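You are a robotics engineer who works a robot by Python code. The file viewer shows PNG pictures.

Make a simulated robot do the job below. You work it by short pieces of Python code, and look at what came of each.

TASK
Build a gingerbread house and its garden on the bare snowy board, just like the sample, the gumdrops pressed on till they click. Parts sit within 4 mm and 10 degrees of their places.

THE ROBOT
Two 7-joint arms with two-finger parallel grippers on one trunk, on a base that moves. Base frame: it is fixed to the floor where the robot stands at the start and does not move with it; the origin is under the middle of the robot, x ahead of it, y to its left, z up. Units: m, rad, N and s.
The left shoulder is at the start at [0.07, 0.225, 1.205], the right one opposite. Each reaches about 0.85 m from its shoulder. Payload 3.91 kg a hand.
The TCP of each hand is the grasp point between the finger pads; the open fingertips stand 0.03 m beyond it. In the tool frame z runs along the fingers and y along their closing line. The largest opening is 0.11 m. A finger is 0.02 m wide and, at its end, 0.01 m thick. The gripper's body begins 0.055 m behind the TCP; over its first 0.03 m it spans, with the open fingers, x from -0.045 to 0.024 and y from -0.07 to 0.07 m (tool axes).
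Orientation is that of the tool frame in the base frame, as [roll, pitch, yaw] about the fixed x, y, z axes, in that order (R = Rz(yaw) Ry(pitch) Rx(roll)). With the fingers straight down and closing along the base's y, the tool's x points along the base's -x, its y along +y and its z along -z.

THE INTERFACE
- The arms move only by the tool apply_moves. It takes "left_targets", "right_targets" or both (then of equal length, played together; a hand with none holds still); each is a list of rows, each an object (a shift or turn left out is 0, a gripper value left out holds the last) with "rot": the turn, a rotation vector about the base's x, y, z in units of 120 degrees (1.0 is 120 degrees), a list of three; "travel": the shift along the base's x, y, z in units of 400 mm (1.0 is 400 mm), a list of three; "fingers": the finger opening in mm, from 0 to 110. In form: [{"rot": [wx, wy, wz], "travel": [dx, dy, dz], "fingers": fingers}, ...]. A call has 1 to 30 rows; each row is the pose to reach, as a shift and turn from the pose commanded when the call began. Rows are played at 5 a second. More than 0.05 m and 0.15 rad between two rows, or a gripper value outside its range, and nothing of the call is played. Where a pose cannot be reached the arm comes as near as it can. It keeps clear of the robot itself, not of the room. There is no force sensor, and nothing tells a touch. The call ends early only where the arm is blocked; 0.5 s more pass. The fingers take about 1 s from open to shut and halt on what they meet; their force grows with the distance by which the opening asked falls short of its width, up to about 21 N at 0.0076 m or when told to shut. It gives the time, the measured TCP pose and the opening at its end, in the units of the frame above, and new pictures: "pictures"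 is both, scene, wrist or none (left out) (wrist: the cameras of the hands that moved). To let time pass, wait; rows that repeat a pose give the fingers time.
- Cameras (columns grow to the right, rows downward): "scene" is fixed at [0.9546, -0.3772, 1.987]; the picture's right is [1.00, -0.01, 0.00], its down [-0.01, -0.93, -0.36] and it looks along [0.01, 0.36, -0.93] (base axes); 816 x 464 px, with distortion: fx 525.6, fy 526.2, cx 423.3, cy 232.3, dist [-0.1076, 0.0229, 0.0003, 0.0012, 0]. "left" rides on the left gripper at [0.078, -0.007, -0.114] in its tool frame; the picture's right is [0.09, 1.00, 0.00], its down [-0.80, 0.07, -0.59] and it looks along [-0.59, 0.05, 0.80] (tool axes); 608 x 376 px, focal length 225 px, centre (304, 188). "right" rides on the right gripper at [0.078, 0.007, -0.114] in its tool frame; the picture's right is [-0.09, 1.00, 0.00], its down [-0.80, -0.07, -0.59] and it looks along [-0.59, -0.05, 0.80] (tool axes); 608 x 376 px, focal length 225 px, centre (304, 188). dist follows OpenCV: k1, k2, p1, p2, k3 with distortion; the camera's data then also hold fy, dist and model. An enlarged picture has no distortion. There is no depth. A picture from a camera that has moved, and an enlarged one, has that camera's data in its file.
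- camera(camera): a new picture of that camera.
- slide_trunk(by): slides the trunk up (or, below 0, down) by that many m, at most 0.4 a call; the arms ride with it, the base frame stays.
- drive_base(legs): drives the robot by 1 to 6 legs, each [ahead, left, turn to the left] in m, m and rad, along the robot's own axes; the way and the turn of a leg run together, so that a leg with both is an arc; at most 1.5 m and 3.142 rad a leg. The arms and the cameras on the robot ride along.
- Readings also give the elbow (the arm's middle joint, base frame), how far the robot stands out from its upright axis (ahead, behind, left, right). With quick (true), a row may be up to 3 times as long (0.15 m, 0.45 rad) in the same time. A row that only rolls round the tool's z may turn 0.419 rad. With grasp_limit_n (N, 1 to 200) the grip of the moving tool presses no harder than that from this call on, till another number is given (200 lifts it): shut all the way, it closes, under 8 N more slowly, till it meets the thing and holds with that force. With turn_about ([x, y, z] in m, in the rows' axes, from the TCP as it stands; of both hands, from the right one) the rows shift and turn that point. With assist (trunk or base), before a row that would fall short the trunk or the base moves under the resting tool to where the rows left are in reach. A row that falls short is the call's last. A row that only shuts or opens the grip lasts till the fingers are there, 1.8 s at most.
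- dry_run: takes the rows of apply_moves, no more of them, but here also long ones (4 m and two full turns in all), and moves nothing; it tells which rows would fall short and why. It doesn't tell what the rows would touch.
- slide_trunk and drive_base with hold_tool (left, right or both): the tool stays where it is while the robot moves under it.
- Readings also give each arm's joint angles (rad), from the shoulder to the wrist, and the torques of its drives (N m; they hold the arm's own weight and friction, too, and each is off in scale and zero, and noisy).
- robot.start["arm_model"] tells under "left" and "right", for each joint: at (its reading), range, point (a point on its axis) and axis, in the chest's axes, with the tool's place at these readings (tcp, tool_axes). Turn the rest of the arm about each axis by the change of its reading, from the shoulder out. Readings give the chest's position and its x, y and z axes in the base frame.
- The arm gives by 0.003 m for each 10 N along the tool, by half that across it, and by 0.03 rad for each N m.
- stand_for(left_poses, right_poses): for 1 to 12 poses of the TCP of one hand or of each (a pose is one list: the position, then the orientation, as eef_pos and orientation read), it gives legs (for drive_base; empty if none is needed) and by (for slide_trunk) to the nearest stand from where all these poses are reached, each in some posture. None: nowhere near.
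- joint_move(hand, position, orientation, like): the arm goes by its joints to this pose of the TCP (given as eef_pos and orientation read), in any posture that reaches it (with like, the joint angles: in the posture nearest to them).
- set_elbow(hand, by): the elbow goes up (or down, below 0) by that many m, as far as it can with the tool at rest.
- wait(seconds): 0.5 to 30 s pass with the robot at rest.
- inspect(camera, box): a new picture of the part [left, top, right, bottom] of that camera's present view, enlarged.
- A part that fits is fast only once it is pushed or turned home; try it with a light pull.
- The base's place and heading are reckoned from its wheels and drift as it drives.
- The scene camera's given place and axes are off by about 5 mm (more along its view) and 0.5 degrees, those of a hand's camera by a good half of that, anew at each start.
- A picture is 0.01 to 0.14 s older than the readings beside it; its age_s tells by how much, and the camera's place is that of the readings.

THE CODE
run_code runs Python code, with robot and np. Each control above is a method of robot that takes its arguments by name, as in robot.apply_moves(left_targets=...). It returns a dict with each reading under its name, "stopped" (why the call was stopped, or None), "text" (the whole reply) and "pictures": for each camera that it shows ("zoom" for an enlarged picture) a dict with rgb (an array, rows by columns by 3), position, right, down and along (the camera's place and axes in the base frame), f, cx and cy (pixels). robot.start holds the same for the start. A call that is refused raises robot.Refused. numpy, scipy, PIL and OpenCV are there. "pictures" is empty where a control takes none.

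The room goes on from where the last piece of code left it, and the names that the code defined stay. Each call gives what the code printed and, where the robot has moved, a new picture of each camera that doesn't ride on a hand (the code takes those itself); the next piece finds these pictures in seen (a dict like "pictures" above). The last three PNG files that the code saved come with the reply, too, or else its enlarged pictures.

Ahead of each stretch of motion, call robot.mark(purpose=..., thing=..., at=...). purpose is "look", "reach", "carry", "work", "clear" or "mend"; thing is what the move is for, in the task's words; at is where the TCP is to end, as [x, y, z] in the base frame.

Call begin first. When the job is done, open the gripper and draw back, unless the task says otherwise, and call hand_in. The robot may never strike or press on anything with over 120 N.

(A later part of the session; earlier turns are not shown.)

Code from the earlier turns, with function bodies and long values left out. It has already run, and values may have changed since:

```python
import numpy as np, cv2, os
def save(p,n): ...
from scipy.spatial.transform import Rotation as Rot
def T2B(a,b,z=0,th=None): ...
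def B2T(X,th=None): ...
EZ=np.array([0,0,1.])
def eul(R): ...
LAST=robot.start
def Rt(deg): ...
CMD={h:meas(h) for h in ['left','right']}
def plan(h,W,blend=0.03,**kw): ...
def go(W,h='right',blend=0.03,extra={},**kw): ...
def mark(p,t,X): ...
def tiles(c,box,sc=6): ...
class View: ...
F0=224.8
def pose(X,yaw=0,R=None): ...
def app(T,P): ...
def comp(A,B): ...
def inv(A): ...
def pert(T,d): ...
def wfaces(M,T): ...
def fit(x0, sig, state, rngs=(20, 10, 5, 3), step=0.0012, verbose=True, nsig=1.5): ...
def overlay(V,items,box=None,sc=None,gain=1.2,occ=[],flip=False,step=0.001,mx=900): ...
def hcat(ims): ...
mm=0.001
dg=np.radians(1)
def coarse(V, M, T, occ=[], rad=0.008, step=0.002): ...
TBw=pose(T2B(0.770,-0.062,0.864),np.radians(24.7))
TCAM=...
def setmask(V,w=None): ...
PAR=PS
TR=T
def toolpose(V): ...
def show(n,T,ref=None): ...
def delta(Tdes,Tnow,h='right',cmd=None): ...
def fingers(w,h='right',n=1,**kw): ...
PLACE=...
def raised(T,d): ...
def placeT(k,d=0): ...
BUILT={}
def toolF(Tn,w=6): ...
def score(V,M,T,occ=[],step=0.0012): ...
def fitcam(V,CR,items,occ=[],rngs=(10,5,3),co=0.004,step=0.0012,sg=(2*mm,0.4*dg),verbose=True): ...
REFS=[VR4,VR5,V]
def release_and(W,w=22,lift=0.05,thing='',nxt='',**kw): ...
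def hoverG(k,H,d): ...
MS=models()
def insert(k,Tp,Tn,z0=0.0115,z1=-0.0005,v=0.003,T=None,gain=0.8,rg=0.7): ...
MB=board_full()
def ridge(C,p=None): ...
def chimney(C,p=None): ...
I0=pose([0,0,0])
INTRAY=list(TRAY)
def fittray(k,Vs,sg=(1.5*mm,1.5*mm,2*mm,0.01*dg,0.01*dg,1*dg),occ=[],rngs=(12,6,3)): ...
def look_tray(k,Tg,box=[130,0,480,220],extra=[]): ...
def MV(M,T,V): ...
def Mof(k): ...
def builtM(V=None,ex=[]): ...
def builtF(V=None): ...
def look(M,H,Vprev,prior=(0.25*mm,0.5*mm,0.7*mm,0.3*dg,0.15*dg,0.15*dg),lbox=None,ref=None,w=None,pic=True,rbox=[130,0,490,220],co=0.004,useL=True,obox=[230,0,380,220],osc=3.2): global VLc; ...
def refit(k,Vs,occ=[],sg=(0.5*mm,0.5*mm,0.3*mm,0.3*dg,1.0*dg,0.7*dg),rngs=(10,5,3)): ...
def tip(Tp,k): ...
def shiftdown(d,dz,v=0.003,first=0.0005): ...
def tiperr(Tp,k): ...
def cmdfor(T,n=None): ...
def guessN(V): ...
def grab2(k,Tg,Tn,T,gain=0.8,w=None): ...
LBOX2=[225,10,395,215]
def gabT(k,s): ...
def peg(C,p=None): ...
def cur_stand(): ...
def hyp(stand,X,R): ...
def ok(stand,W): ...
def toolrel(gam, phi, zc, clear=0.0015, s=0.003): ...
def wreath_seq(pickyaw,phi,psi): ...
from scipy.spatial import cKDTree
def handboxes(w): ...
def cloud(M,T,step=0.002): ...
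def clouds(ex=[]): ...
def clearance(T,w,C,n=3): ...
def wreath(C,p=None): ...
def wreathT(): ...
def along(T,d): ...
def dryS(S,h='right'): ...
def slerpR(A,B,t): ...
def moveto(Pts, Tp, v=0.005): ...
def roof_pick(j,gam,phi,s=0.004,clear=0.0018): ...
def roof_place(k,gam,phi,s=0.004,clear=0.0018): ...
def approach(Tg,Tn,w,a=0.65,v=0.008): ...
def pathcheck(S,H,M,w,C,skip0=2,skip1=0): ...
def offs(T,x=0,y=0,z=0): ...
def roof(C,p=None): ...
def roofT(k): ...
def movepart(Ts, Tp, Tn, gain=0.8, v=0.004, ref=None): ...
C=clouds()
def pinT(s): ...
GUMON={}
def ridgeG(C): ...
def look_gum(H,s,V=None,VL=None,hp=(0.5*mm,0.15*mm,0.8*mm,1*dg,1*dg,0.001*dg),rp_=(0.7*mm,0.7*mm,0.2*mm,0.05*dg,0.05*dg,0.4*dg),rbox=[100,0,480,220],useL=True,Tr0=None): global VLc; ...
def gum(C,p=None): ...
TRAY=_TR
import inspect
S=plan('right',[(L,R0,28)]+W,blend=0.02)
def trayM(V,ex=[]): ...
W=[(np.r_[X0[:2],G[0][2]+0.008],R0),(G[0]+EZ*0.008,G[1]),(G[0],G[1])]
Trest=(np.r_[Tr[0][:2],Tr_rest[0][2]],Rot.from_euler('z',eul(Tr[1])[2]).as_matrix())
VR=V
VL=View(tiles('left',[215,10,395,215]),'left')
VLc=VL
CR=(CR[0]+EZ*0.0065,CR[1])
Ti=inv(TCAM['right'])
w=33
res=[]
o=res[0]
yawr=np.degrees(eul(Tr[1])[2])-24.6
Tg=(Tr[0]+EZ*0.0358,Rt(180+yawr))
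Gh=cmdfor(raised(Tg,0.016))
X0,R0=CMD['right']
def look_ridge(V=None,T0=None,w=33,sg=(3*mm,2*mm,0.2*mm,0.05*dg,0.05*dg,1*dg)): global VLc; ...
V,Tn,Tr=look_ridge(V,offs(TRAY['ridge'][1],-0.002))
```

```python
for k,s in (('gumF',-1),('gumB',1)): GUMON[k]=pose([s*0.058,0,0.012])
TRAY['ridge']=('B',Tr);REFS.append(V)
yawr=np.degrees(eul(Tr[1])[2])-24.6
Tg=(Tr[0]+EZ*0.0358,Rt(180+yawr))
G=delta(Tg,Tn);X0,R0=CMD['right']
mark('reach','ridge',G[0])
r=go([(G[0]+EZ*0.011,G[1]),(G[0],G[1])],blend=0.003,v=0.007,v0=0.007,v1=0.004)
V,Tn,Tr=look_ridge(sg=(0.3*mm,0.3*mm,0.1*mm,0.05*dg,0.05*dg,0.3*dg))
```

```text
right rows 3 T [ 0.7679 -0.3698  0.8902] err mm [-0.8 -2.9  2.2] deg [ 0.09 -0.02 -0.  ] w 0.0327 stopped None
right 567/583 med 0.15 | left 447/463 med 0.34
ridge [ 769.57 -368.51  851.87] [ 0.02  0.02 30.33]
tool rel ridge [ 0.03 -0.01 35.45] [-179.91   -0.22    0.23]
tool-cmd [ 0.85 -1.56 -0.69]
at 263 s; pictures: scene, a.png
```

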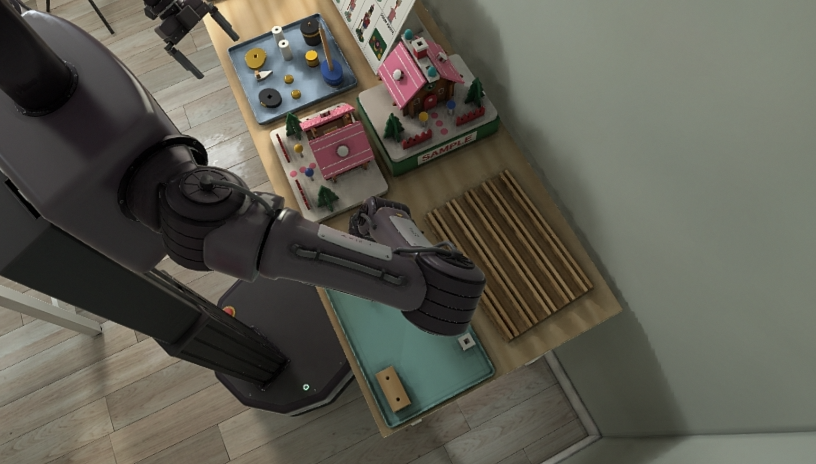

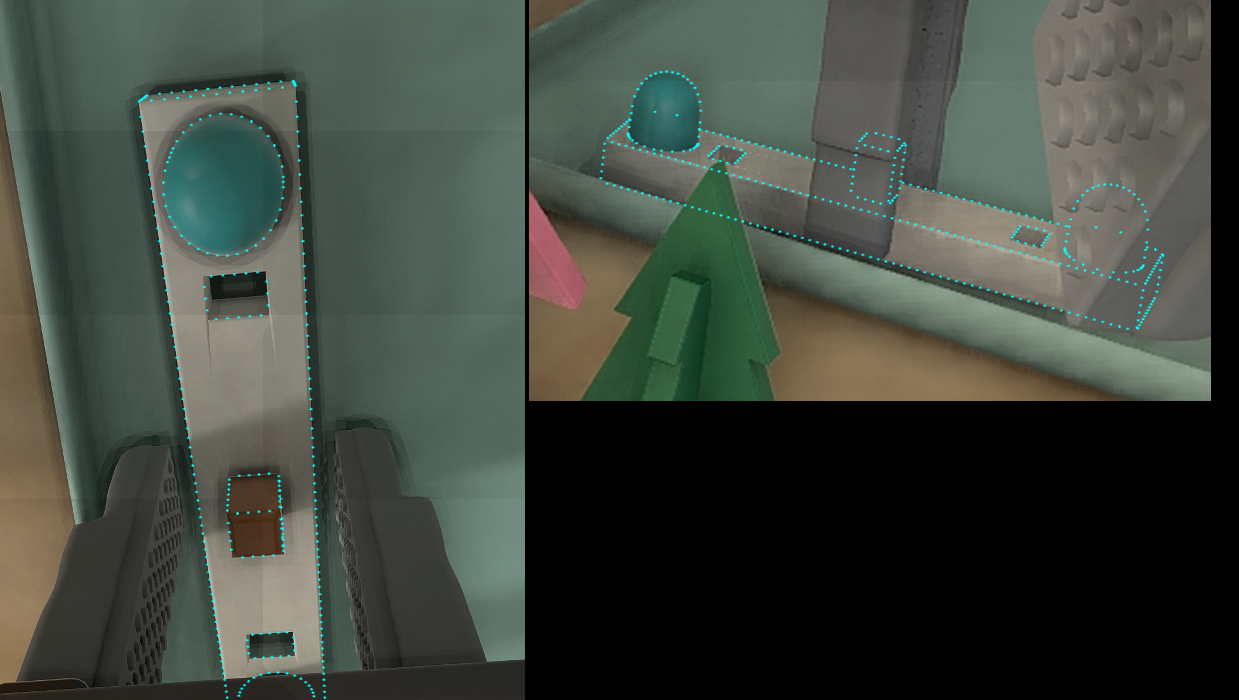

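```python
REFS.append(V)
r=fingers(0)
H=comp(inv(Tn),Tr);H=(np.array([H[0][0],0,H[0][2]-0.0003]),H[1]);show('H',H,I0)
INTRAY.remove('ridge');MS['ridge']=ridgeG;MS['chimney']=chimney
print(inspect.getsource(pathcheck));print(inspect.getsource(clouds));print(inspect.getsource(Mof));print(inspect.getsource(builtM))
show('PLACE ridge',PLACE['ridge'],I0)
for k in ('gabF','gabB'): show(k,BUILT[k],TBw);show(k+' rel',BUILT[k],placeT(k))
print(PAR['B'])
G=hoverG('ridge',H,0.019);X0,R0=CMD['right']
print(B2T(G[0]))
W=[(X0+EZ*0.06,R0),(T2B(np.array([0.785,-0.30,G[0][2]+0.012])),slerpR(R0,G[1],0.6)),(G[0]+EZ*0.012,G[1]),(G[0],G[1])]
S=plan('right',W,blend=0.025);print(len(S),dryS(S))
C=clouds()
print(pathcheck(S,H,MV(ridgeG,Tr,V),25,C))
```

```text
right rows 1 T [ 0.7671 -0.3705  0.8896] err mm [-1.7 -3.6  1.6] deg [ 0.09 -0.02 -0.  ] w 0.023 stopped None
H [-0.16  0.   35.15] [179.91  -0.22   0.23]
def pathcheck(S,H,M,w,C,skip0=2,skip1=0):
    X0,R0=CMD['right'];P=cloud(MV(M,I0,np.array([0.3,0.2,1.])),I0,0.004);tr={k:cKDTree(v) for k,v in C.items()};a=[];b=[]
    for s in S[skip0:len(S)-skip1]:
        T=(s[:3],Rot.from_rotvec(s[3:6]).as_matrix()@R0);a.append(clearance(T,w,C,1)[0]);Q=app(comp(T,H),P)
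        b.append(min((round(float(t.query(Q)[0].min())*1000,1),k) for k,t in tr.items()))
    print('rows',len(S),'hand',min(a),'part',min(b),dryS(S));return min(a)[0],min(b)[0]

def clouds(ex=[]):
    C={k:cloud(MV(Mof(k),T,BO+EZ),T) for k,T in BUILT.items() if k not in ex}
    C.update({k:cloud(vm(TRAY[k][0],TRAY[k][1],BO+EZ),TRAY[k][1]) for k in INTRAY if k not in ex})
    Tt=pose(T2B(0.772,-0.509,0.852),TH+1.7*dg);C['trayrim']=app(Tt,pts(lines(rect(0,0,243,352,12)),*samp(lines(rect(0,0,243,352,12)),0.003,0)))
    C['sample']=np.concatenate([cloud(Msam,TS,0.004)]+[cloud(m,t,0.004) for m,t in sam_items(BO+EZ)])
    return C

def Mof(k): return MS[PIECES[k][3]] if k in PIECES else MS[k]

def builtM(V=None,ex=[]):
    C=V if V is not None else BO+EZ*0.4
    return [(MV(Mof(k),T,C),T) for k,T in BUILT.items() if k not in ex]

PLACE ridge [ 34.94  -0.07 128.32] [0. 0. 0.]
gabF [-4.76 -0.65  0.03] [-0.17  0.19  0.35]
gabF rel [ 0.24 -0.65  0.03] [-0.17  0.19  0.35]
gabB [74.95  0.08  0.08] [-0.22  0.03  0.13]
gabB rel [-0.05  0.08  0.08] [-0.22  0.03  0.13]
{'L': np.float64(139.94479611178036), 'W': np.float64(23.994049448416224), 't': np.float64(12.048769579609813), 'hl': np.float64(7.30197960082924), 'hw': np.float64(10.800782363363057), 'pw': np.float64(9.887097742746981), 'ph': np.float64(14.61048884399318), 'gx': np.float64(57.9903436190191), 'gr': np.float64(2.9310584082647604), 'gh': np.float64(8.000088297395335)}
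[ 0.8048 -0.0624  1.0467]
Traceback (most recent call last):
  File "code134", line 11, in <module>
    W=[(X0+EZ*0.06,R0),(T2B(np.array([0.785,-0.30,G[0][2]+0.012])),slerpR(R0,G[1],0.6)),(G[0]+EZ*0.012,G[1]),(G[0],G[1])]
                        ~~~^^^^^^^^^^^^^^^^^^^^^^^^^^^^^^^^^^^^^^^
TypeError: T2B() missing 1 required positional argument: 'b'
at 264 s; pictures: scene
```

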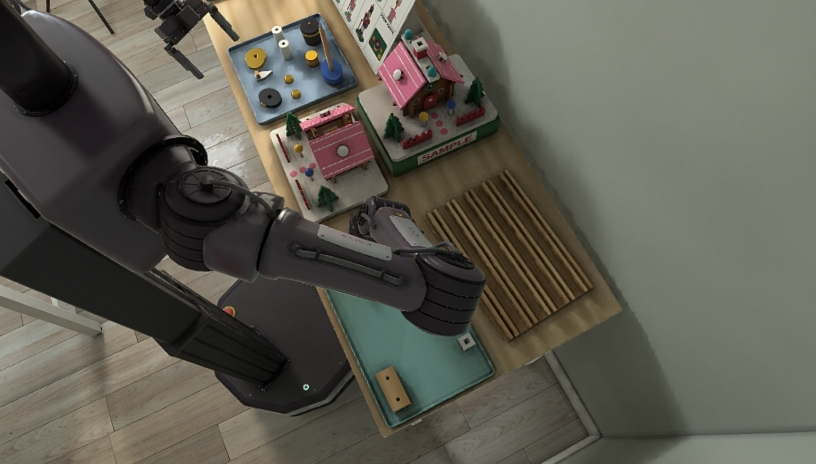

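```python
W=[(X0+EZ*0.06,R0),(T2B(0.79,-0.26,G[0][2]+0.012),slerpR(R0,G[1],0.6)),(G[0]+EZ*0.012,G[1]),(G[0],G[1])]
S=plan('right',W,blend=0.025);print(len(S),dryS(S))
C=clouds()
print(pathcheck(S,H,MV(ridgeG,Tr,V),25,C))
print(np.round([B2T(s[:3]) for s in S],3))
print(clearance(comp(placeT('ridge'),inv(H)),33,C))
for k in ('roofL','roofR'):
    if k in BUILT: 
        P=app(inv(TBw),C[k]);print(k,'min|Y|',np.abs(P[:,1]).min(),'max z',P[:,2].max(), 'closest to ridge', cKDTree(C[k]).query(cloud(MV(ridge,I0,np.array([0.3,0.2,1.])),placeT('ridge'),0.001))[0].min())
print(list(BUILT))
```

```text
12 ok
rows 12 hand (22.5, 'roofL') part (8.2, 'gabB') ok
(22.5, 8.2)
[[ 0.769 -0.367  0.909]
 [ 0.769 -0.364  0.941]
 [ 0.774 -0.34   0.975]
 [ 0.78  -0.31   1.007]
 [ 0.786 -0.28   1.038]
 [ 0.791 -0.243  1.058]
 [ 0.795 -0.2    1.059]
 [ 0.798 -0.156  1.059]
 [ 0.801 -0.12   1.059]
 [ 0.803 -0.091  1.059]
 [ 0.804 -0.071  1.055]
 [ 0.805 -0.062  1.047]]
[(3.3, 'roofL'), (3.6, 'roofR'), (27.2, 'gabF')]
roofL min|Y| 0.014023978569329652 max z 0.13031910495091859 closest to ridge 0.0031431778554879487
roofR min|Y| 0.013977703235169822 max z 0.13009692805404682 closest to ridge 0.003221517337800591
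['wallR', 'wallL', 'door', 'treeR', 'treeR2', 'fenceR', 'lolB', 'lolY', 'fenceL', 'treeL', 'treeL2', 'gabB', 'gabF', 'peg', 'wreath', 'roofR', 'roofL']
at 264 s; pictures: scene
```

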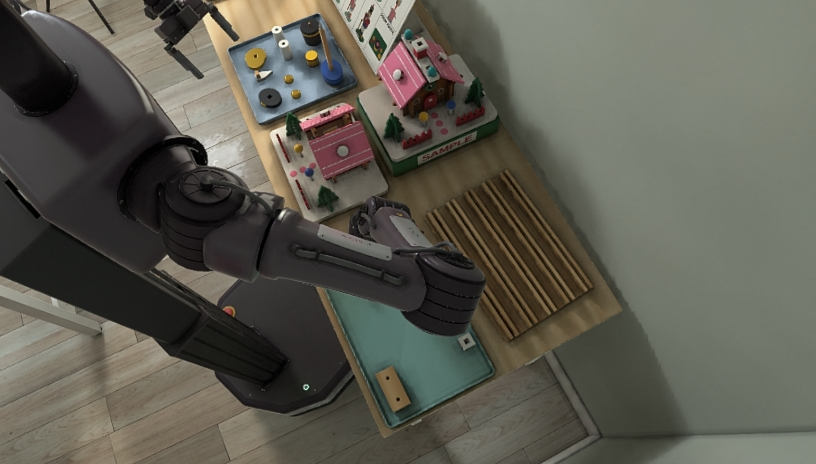

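```python
mark('carry','ridge',hoverG('ridge',H,0)[0])
Vp=V
r=go(W,blend=0.025)
V,Tn,Tp,H=look(ridgeG,H,Vp,ref=placeT('ridge'),lbox=LBOX2,obox=[200,0,410,220],osc=3.2)
```

```text
right rows 12 T [ 0.806  -0.065   1.0482] err mm [ 1.1 -2.7  1.5] deg [ 0.01 -0.09  0.21] w 0.023 stopped None
left cam fit [2334, 2334, 2334, 2333] of 3398 off guess [-0.41  0.66 -0.28] [-0.03 -0.02  0.  ]
right cam fit [1613, 1589, 1518, 1517] of 3061 off guess [0.17 1.04 0.61] [-0.05 -0.2   0.04]
joint [4594, 4588, 4575, 4481, 4207] [(3573, 6729), (375, 535), (645, 775)]
slip in hand [-0.1   0.02 -0.89] [0.15 0.13 0.18] sd [0.01 0.03 0.03] [0.09 0.03 0.02]
part rel place [ 1.39 -0.88 17.96] [ 0.25 -0.09  0.48]
in tool [-0.27 -0.02 36.04] [-179.94   -0.35    0.05]
at 267 s; pictures: scene, a.png
```

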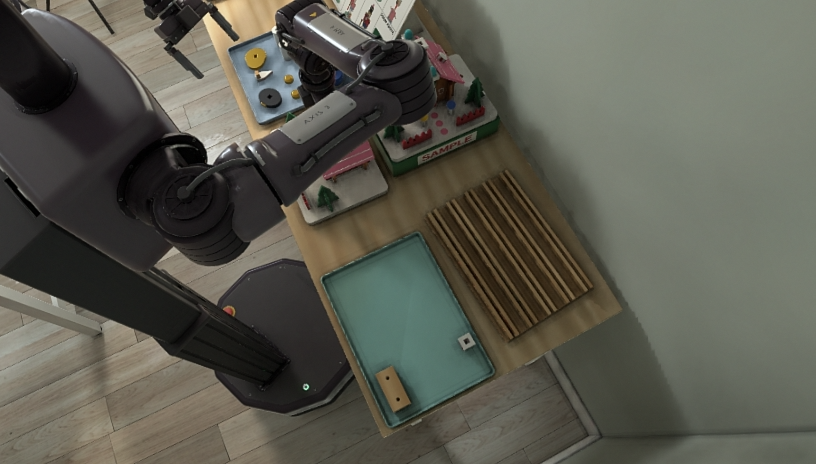

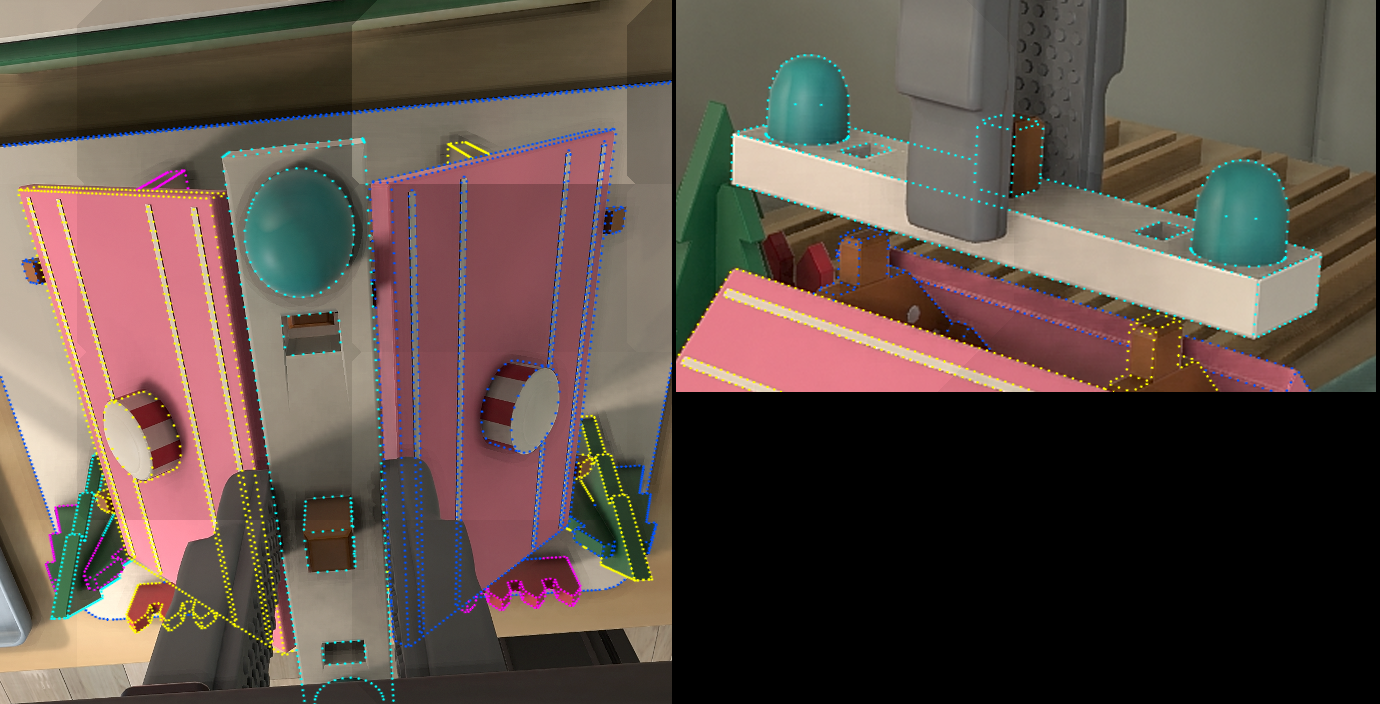

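```python
occ=wfaces(MV(ridgeG,Tp,VLc),Tp)+toolF(Tn,24)
for k in ('gabF','gabB'): refit(k,[VLc,V],occ=occ,sg=(0.3*mm,0.4*mm,0.2*mm,0.2*dg,0.5*dg,0.4*dg),rngs=(6,3))
def tenon(k): 
    return app(inv(TBw),app(BUILT[k],np.array([[0,0,0.137]])))[0]
tF,tB=tenon('gabF'),tenon('gabB');print(tF*1000,tB*1000)
mid=(tF+tB)/2;yw=np.arctan2(tB[1]-tF[1],tB[0]-tF[0])
Tt=comp(TBw,(np.r_[mid[:2],PLACE['ridge'][0][2]],Rot.from_euler('z',yw).as_matrix()));show('target rel place',Tt,placeT('ridge'));show('part rel target',Tp,Tt)
bl=VLc.nrm(np.array([Tt[0]]))[0]*F0+[304,188]
save(overlay(VLc,[(MV(ridgeG,Tp,VLc),Tp)]+builtM(VLc),box=[bl[0]-50,bl[1]-28,bl[0]+50,bl[1]+28],sc=13,flip=True,step=0.002),'a.png')
```

```text
left 371/400 med 0.21 | right 76/77 med 0.18
gabF rel place [ 0.36 -0.49  0.05] [-0.12 -0.13  0.3 ]
left 365/388 med 0.42 | right 79/80 med 0.46
gabB rel place [0.05 0.03 0.12] [-0.18 -0.02  0.18]
[ -4.9529  -0.2177 137.0452] [ 75.0061   0.4595 137.1222]
target rel place [0.08 0.19 0.  ] [0.   0.   0.49]
part rel target [ 1.3  -1.08 17.96] [ 0.25 -0.09 -0.01]
at 267 s; pictures: a.png
```

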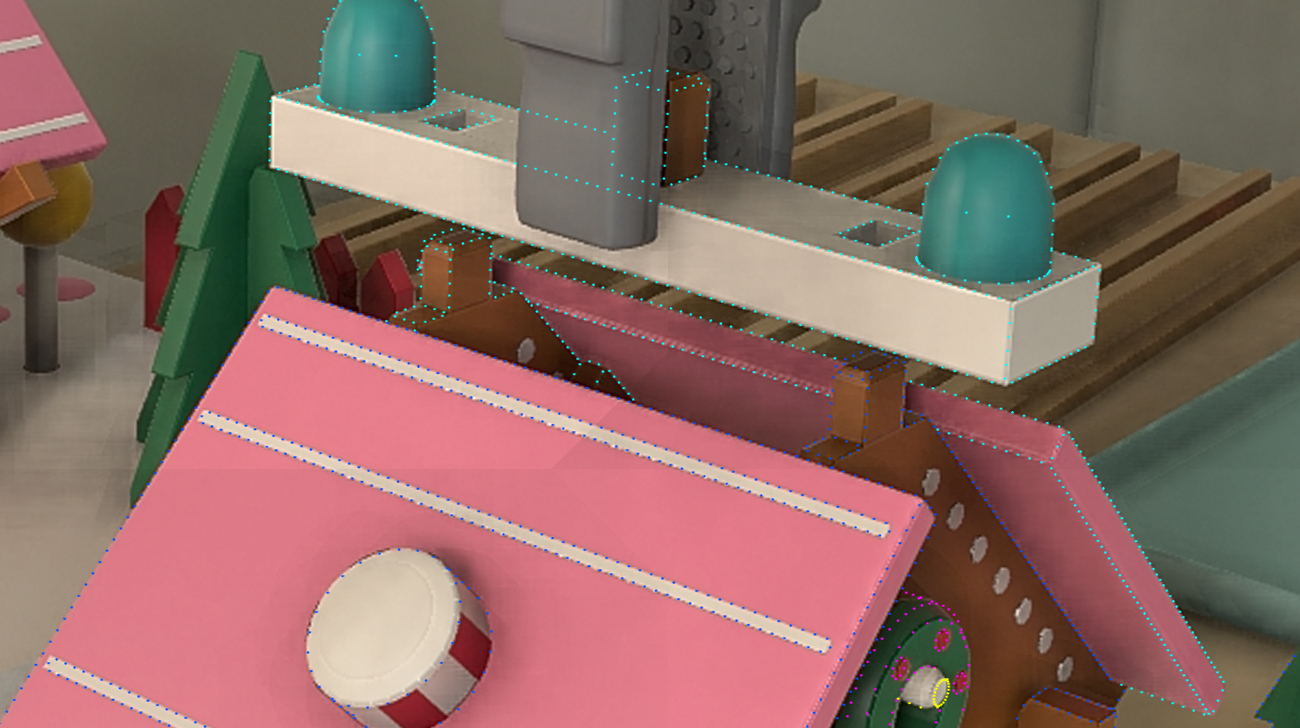

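```python
r=movepart([raised(Tt,0.0128)],Tp,Tn,gain=0.8,v=0.004,ref=Tt)
V,Tn,Tp,H=look(ridgeG,H,V,ref=Tt,lbox=LBOX2,obox=[200,0,410,220],osc=3.2)
```

```text
right rows 2 T [ 0.8032 -0.0648  1.0434] err mm [-0.6 -3.4  1.9] deg [ 0.29 -0.14  0.21] w 0.023 stopped None
left cam fit [2317, 2317, 2317, 2316] of 3316 off guess [-0.01  0.   -0.05] [-0.   -0.   -0.01]
right cam fit [1622, 1605, 1529, 1517] of 3069 off guess [-1.2  -1.04  1.21] [ 0.19 -0.08 -0.  ]
joint [4596, 4515, 4485, 4395, 4274] [(3575, 6833), (376, 536), (644, 825)]
slip in hand [-0.    0.02 -0.06] [ 0.05 -0.02  0.  ] sd [0.01 0.03 0.03] [0.09 0.03 0.02]
part rel place [-0.79 -0.74 13.87] [ 0.32 -0.14  0.  ]
in tool [-0.28 -0.03 36.1 ] [-179.89   -0.33    0.04]
at 268 s; pictures: scene, a.png
```

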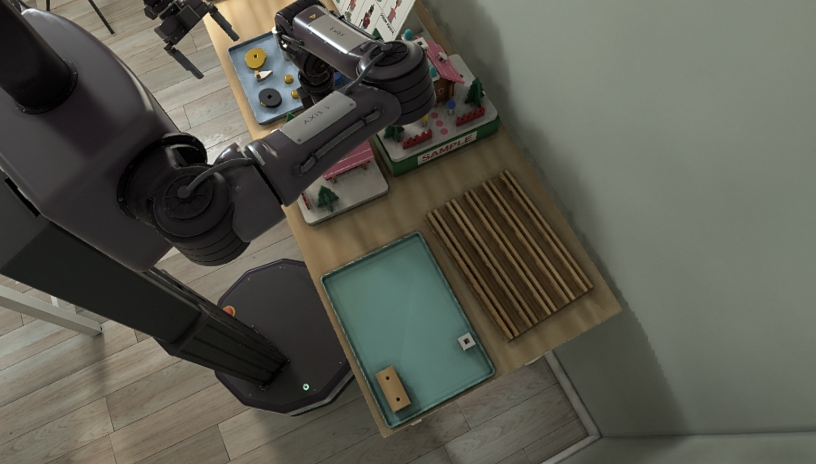

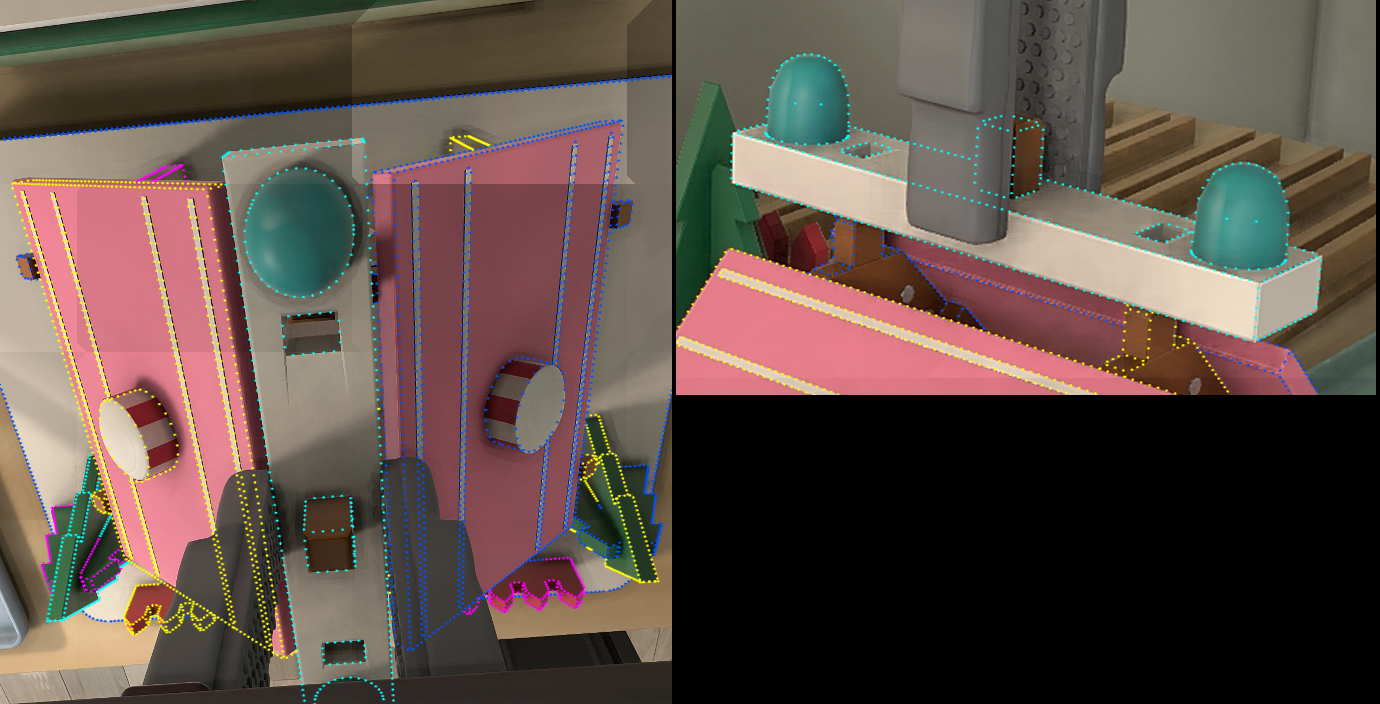

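```python
r=insert('ridge',Tp,Tn,z0=0.0128,z1=0.006,v=0.0025,T=Tt,gain=0.7)
V,Tn,Tp,H=look(ridgeG,H,V,ref=Tt,lbox=LBOX2,obox=[200,0,410,220],osc=3.2)
```

```text
right rows 4 T [ 0.8044 -0.0641  1.0353] err mm [-0.  -3.4  1.7] deg [-0.01 -0.02 -0.31] w 0.023 stopped None
left cam fit [2239, 2239, 2238, 2237] of 3232 off guess [ 0.04 -0.13  0.11] [ 0.01  0.   -0.  ]
right cam fit [1502, 1501, 1466, 1442] of 3017 off guess [-0.48  0.25 -1.22] [-0.31 -0.01 -0.38]
joint [4379, 4235, 4102, 4094, 4091] [(3376, 6672), (373, 536), (629, 772)]
slip in hand [-0.   -0.02  0.08] [-0.04  0.05  0.01] sd [0.01 0.03 0.03] [0.09 0.03 0.02]
part rel place [-0.15 -0.23  4.84] [-0.28  0.14 -0.44]
in tool [-0.28 -0.02 36.01] [-179.92   -0.37    0.03]
at 269 s; pictures: scene, a.png
```

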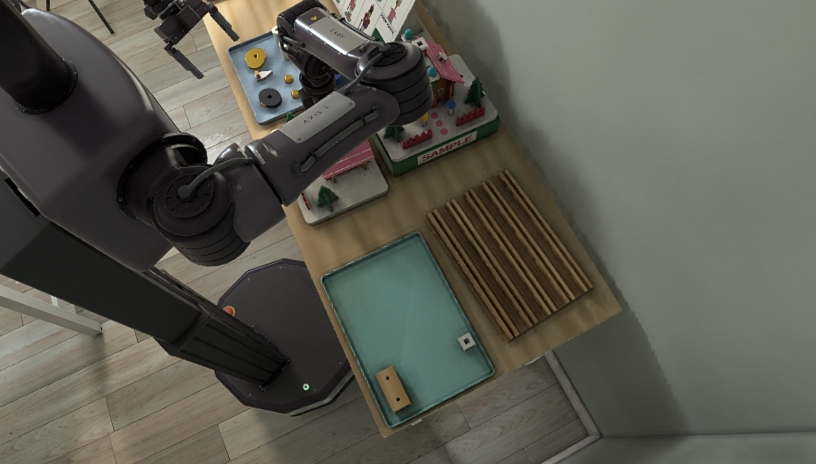

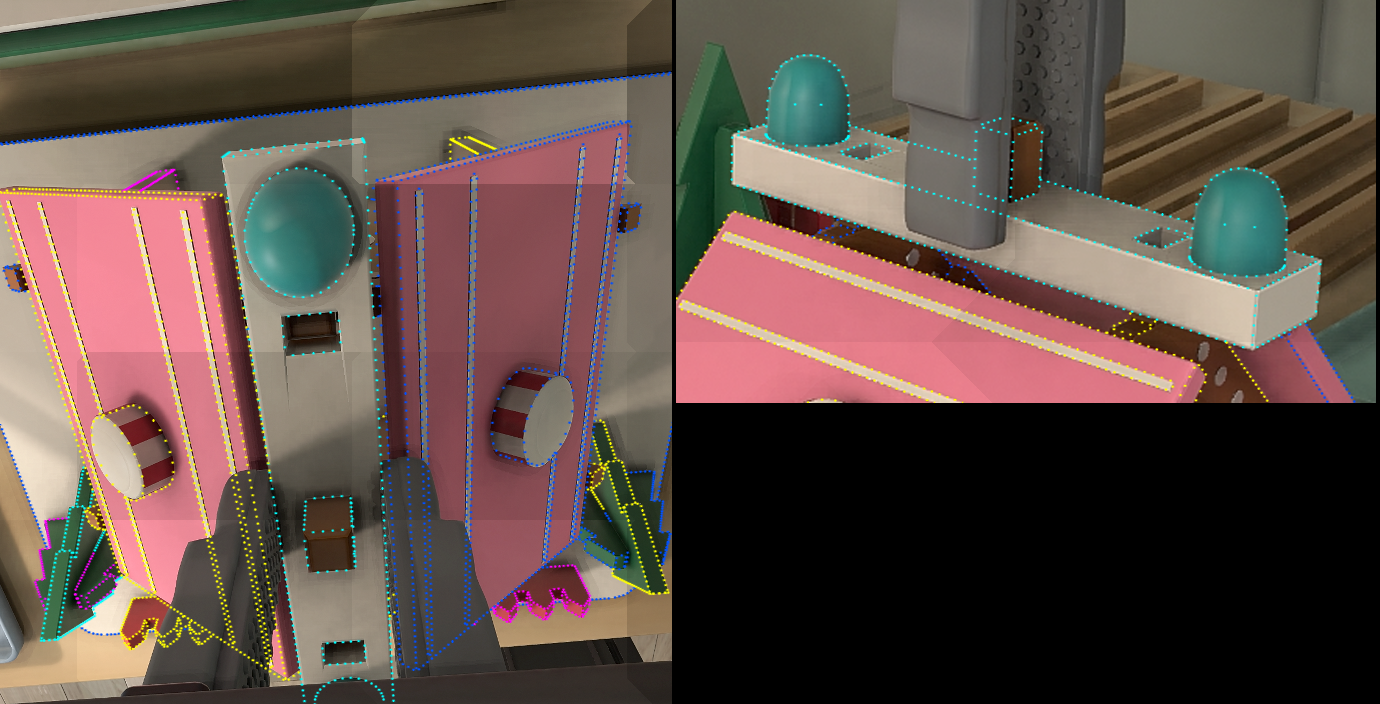

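```python
r=shiftdown(np.zeros(3),0.0056,v=0.0025,first=0.0025)
V,Tn,Tp,H=look(ridgeG,H,V,ref=placeT('ridge'),lbox=LBOX2,obox=[200,0,410,220],osc=3.2)
print(LAST['right_joint torques'])
```

```text
right rows 3 T [ 0.8038 -0.0636  1.0304] err mm [-0.7 -2.8  2.4] deg [-0.01 -0.02 -0.31] w 0.023 stopped None
left cam fit [2112, 2112, 2111, 2110] of 3173 off guess [-0.06 -0.18  0.46] [0.04 0.04 0.02]
right cam fit [1521, 1518, 1453, 1358] of 3083 off guess [-1.06  0.47  1.5 ] [ 0.02 -0.13  0.08]
joint [4219, 4194, 4113, 4018, 3959] [(3268, 6646), (356, 534), (594, 767)]
slip in hand [0.01 0.01 0.19] [-0.03  0.15 -0.02] sd [0.01 0.03 0.03] [0.09 0.03 0.02]
part rel place [-0.79  0.38  0.76] [-0.3   0.16  0.1 ]
in tool [-0.26 -0.03 35.82] [-179.95   -0.52    0.05]
[15.68, 0.6, 7.78, 0.39, -0.1, -0.32, 0.01]
at 270 s; pictures: scene, a.png
```

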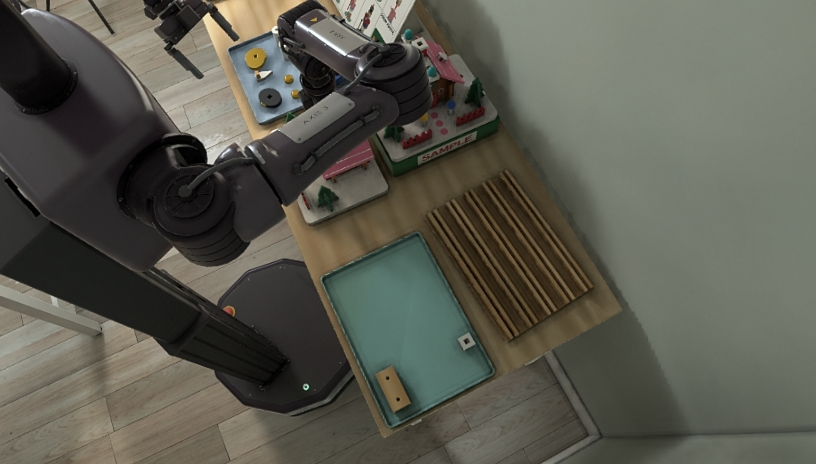

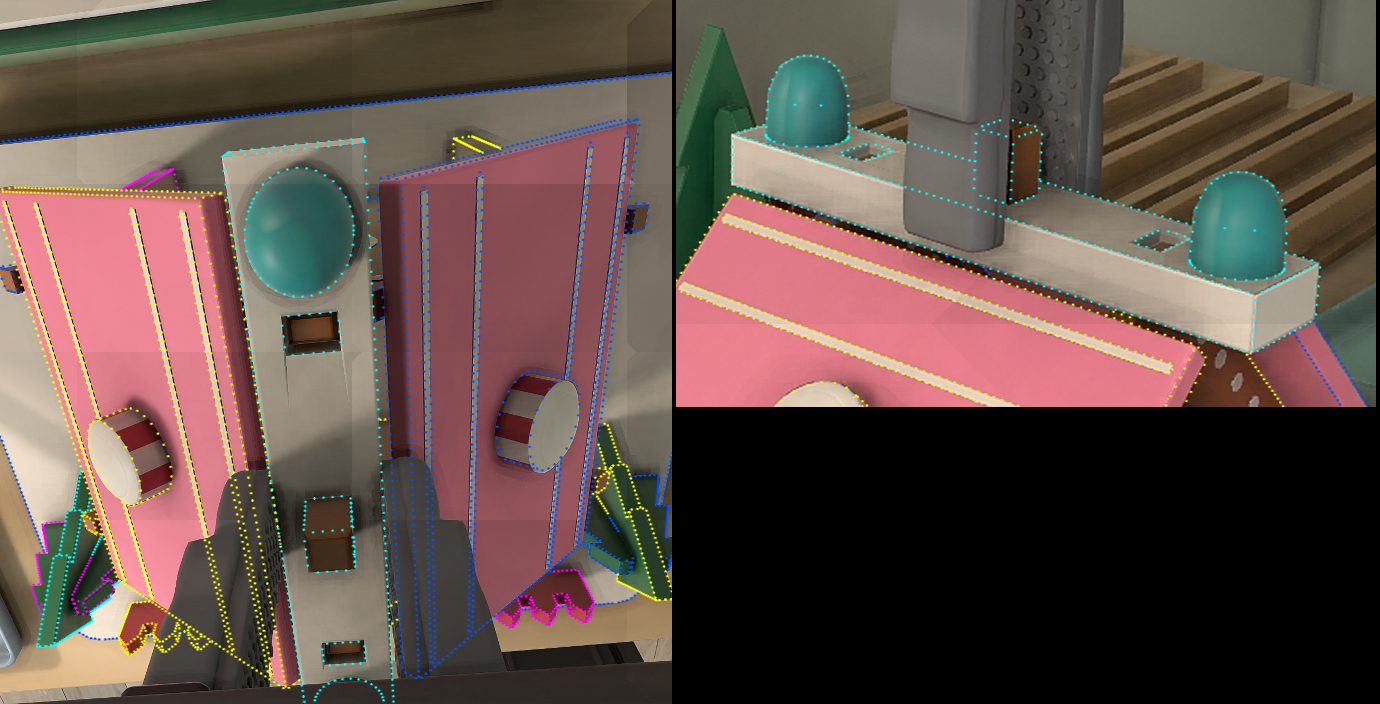

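```python
BUILT['ridge']=comp(placeT('ridge'),(np.array([-0.0004,0.0003,0]),Rot.from_euler('z',0.1,degrees=True).as_matrix()))
Tc=TRAY['chimney'][1];yawc=np.degrees(eul(Tc[1])[2])-24.6;print(yawc,PAR['C'])
Tg=(Tc[0]+EZ*0.052,Rt(180+yawc))
Gh=cmdfor(raised(Tg,0.026));X0,R0=CMD['right']
W=[(T2B(0.815,-0.25,X0[2]+0.04),R0,41),(Gh[0]+EZ*0.025,Gh[1],41),(Gh[0],Gh[1],41)]
S=plan('right',[(X0+EZ*0.047,R0)]+W,blend=0.015);C=clouds()
print(len(S),dryS(S),min(clearance((s[:3],Rot.from_rotvec(s[3:6]).as_matrix()@R0),38,C,1)[0] for s in S[2:]))
print(np.round([B2T(s[:3]) for s in S],3))
```

```text
2.7740228532006164 {'w': np.float64(21.880589542250775), 'h': np.float64(27.98123014920872), 'cw': np.float64(27.05325845967458), 'ch': np.float64(7.107583499301288), 'hw': np.float64(10.749693196222779)}
17 ok (14.2, 'chimney')
[[ 0.804 -0.061  1.049]
 [ 0.805 -0.073  1.074]
 [ 0.807 -0.115  1.073]
 [ 0.81  -0.158  1.071]
 [ 0.812 -0.201  1.07 ]
 [ 0.815 -0.245  1.068]
 [ 0.821 -0.286  1.057]
 [ 0.828 -0.327  1.044]
 [ 0.834 -0.368  1.03 ]
 [ 0.841 -0.409  1.017]
 [ 0.847 -0.449  1.004]
 [ 0.854 -0.49   0.991]
 [ 0.861 -0.531  0.979]
 [ 0.866 -0.565  0.968]
 [ 0.871 -0.592  0.959]
 [ 0.872 -0.602  0.943]
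 [ 0.872 -0.602  0.931]]
at 270 s; pictures: scene
```

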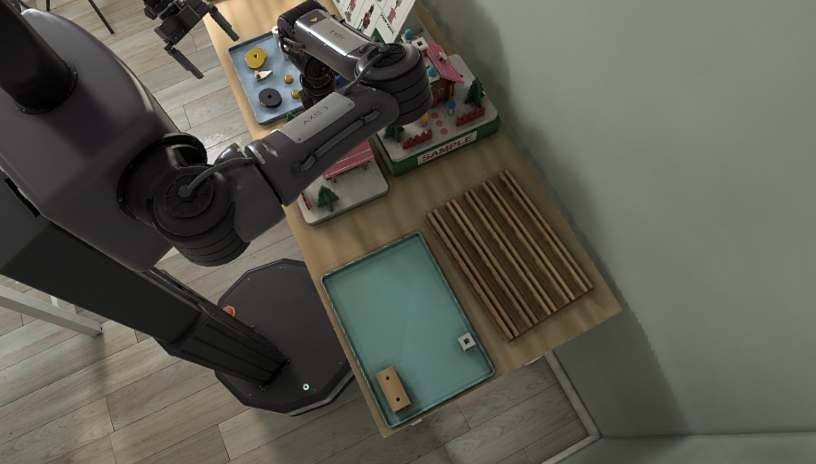

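```python
r=release_and(W,w=41,lift=0.052,thing='ridge',nxt='chimney',blend=0.012)
V,Tn=look_tray('chimney',Tg,box=[100,0,520,220],extra=[(MS['rack'],TR)])
VL=View(tiles('left',LBOX2),'left');setmask(VL);fitcam(VL,VLc.CR,[(MB,TBw)]+builtM(VLc),co=0,rngs=(6,3),step=0.002);VLc=VL
refit('ridge',[VL],sg=(0.7*mm,0.7*mm,0.7*mm,0.5*dg,0.5*dg,0.7*dg))
save(overlay(VL,[(MV(ridgeG,BUILT['ridge'],VL),BUILT['ridge'])],flip=True,step=0.002,mx=900),'b.png')
```

```text
right rows 1 T [ 0.8044 -0.0627  1.0299] err mm [-0.1 -2.   1.9] deg [-0.12  0.04 -0.31] w 0.041 stopped None
right rows 17 T [ 0.8723 -0.6041  0.932 ] err mm [ 0.1 -2.1  1.3] deg [0.03 0.04 0.08] w 0.041 stopped None
right cam fit [236, 235, 143, 109] of 538 off guess [ 2.36  0.14 -0.13] [0.26 0.25 0.13]
tool rel grasp [  1.87  -0.39 -26.24] [ 0.27 -0.24 -0.13]
left cam fit [2302, 2302] of 3562 off guess [ 0.57 -1.57  0.33] [ 0.07 -0.02  0.01]
left 881/902 med 0.16
ridge rel place [ 0.14  0.1  -0.17] [ 0.21 -0.06  0.2 ]
at 276 s; pictures: scene, a.png, b.png
```

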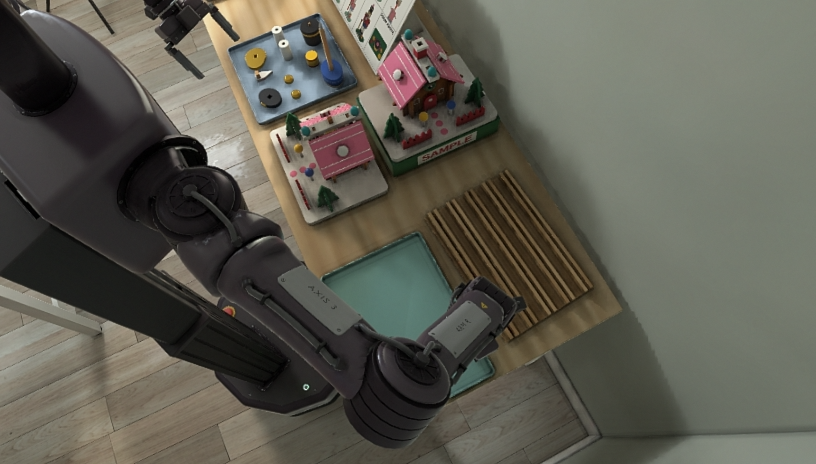

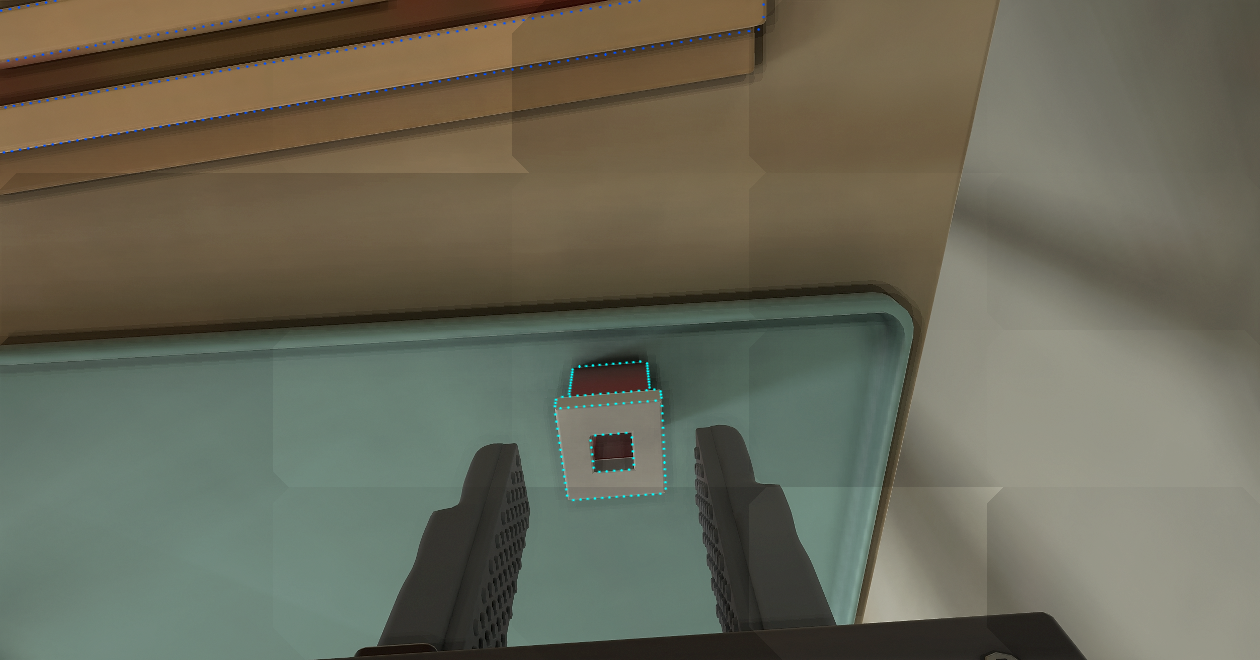

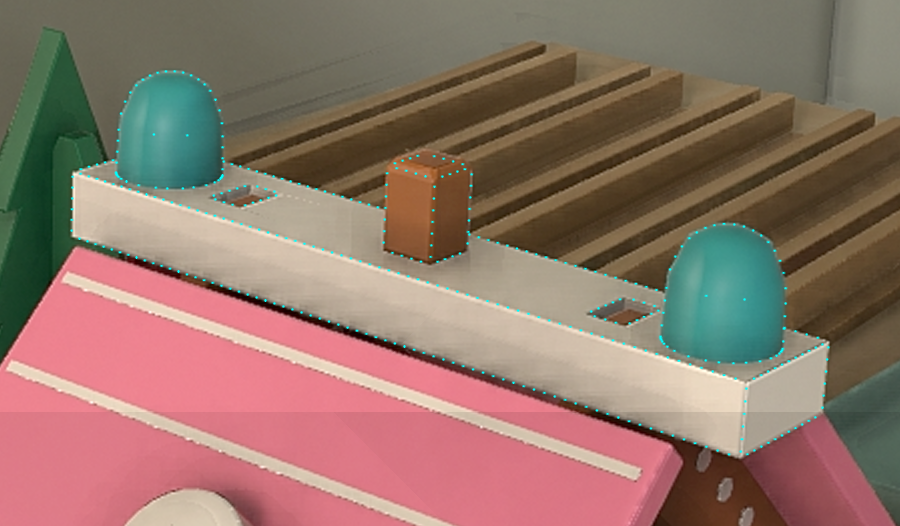

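```python
fittray('chimney',[V],sg=(0.5*mm,0.5*mm,0.2*mm,0.01*dg,0.01*dg,1*dg))
Tc=TRAY['chimney'][1];yawc=np.degrees(eul(Tc[1])[2])-24.6
Tg=(Tc[0]+EZ*0.052,Rt(180+yawc))
mark('reach','chimney',cmdfor(Tg)[0])
r=approach(Tg,Tn,41,a=0.7)
V,Tn=look_tray('chimney',Tg,box=[100,0,520,220],extra=[(MS['rack'],TR)])
show('chimney in tool',TRAY['chimney'][1],Tn)
```

```text
right 322/349 med 0.26
chimney [ 872.88 -603.    851.88] [ 0.    0.   27.42]
  sd [0.06 0.02 0.13]
right rows 4 T [ 0.8688 -0.6044  0.9056] err mm [-1.6 -2.   1.4] deg [ 0.13 -0.07  0.11] w 0.041 stopped None
right cam fit [304, 303, 303, 227] of 412 off guess [ 0.   -0.83 -0.18] [ 0.16  0.22 -0.12]
tool rel grasp [-1.05  0.43 -0.07] [ 0.05 -0.11  0.19]
chimney in tool [ 1.15 -0.38 52.07] [179.95   0.11  -0.19]
at 277 s; pictures: scene, a.png
```

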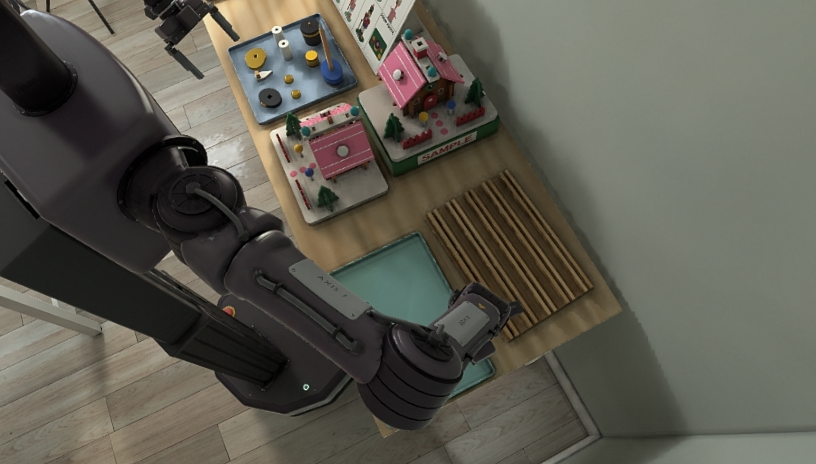

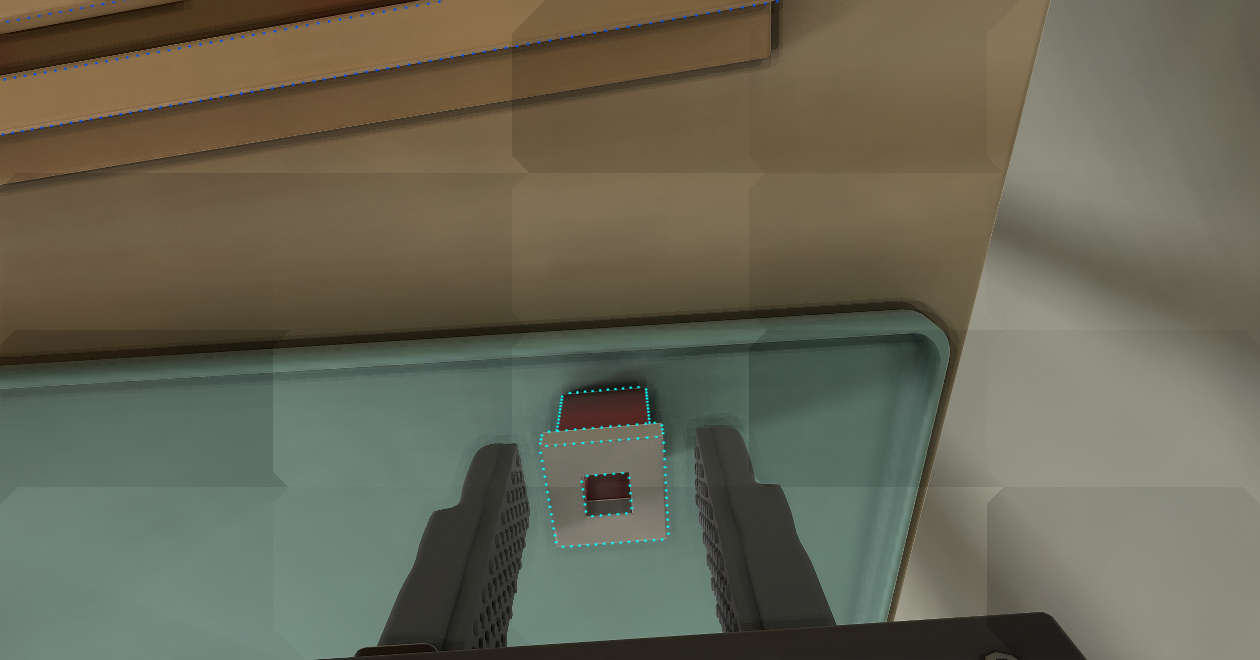

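```python
H=grab2('chimney',Tg,Tn,TRAY['chimney'][1],gain=0.6)
H=(np.array([H[0][0],0,H[0][2]]),H[1]);show('H',H,I0)
INTRAY.remove('chimney')
Tt=offs(BUILT['ridge'],0,0,0.01205);show('target rel place',Tt,placeT('chimney'))
G=cmdfor(comp(raised(Tt,0.021),inv(H)));X0,R0=CMD['right']
W=[(X0+EZ*0.045,R0),(T2B(0.815,-0.24,G[0][2]+0.010),slerpR(R0,G[1],0.7)),(G[0]+EZ*0.010,G[1]),(G[0],G[1])]
S=plan('right',W,blend=0.02);C=clouds()
a_,b_=pathcheck(S,H,MV(chimney,Tc,V),28,C)
assert a_>8 and b_>5
mark('carry','chimney',G[0]-EZ*0.021)
Vp=V
r=go(W,blend=0.02)
V,Tn,Tp,H=look(chimney,H,Vp,prior=(0.7*mm,0.4*mm,1*mm,0.3*dg,0.5*dg,0.3*dg),ref=Tt,lbox=LBOX2,obox=[200,0,410,220],osc=3.2)
```

```text
right rows 2 T [ 0.8714 -0.6035  0.9081] err mm [ 0.3 -1.4  3.9] deg [ 0.24  0.05 -0.  ] w 0.0267 stopped None
H [ 0.52  0.   52.03] [179.95   0.11  -0.19]
target rel place [ 0.08  0.01 -0.24] [ 0.21 -0.06  0.2 ]
rows 17 hand (30.0, 'ridge') part (6.7, 'ridge') ok
right rows 17 T [ 0.802  -0.0643  1.0806] err mm [-2.4 -1.9  3.1] deg [-0.01  0.22  0.09] w 0.0267 stopped None
left cam fit [2354, 2354, 2354, 2341] of 3565 off guess [-0.65  1.48 -0.47] [-0.07 -0.02  0.01]
right cam fit [1526, 1493, 1403, 1283] of 3657 off guess [-2.5   1.94  0.83] [-0.23 -0.01  0.43]
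joint [3842, 3745, 3711, 3668, 3643] [(3487, 7965), (173, 252), (180, 262)]
slip in hand [ 0.46  0.14 -0.3 ] [ 0.25 -0.07 -0.39] sd [0.06 0.05 0.04] [0.11 0.08 0.14]
part rel place [-1.45  0.03 21.45] [ 0.47 -0.14 -0.07]
in tool [ 0.98 -0.14 52.33] [-179.8     0.18    0.21]
at 283 s; pictures: scene, a.png
```

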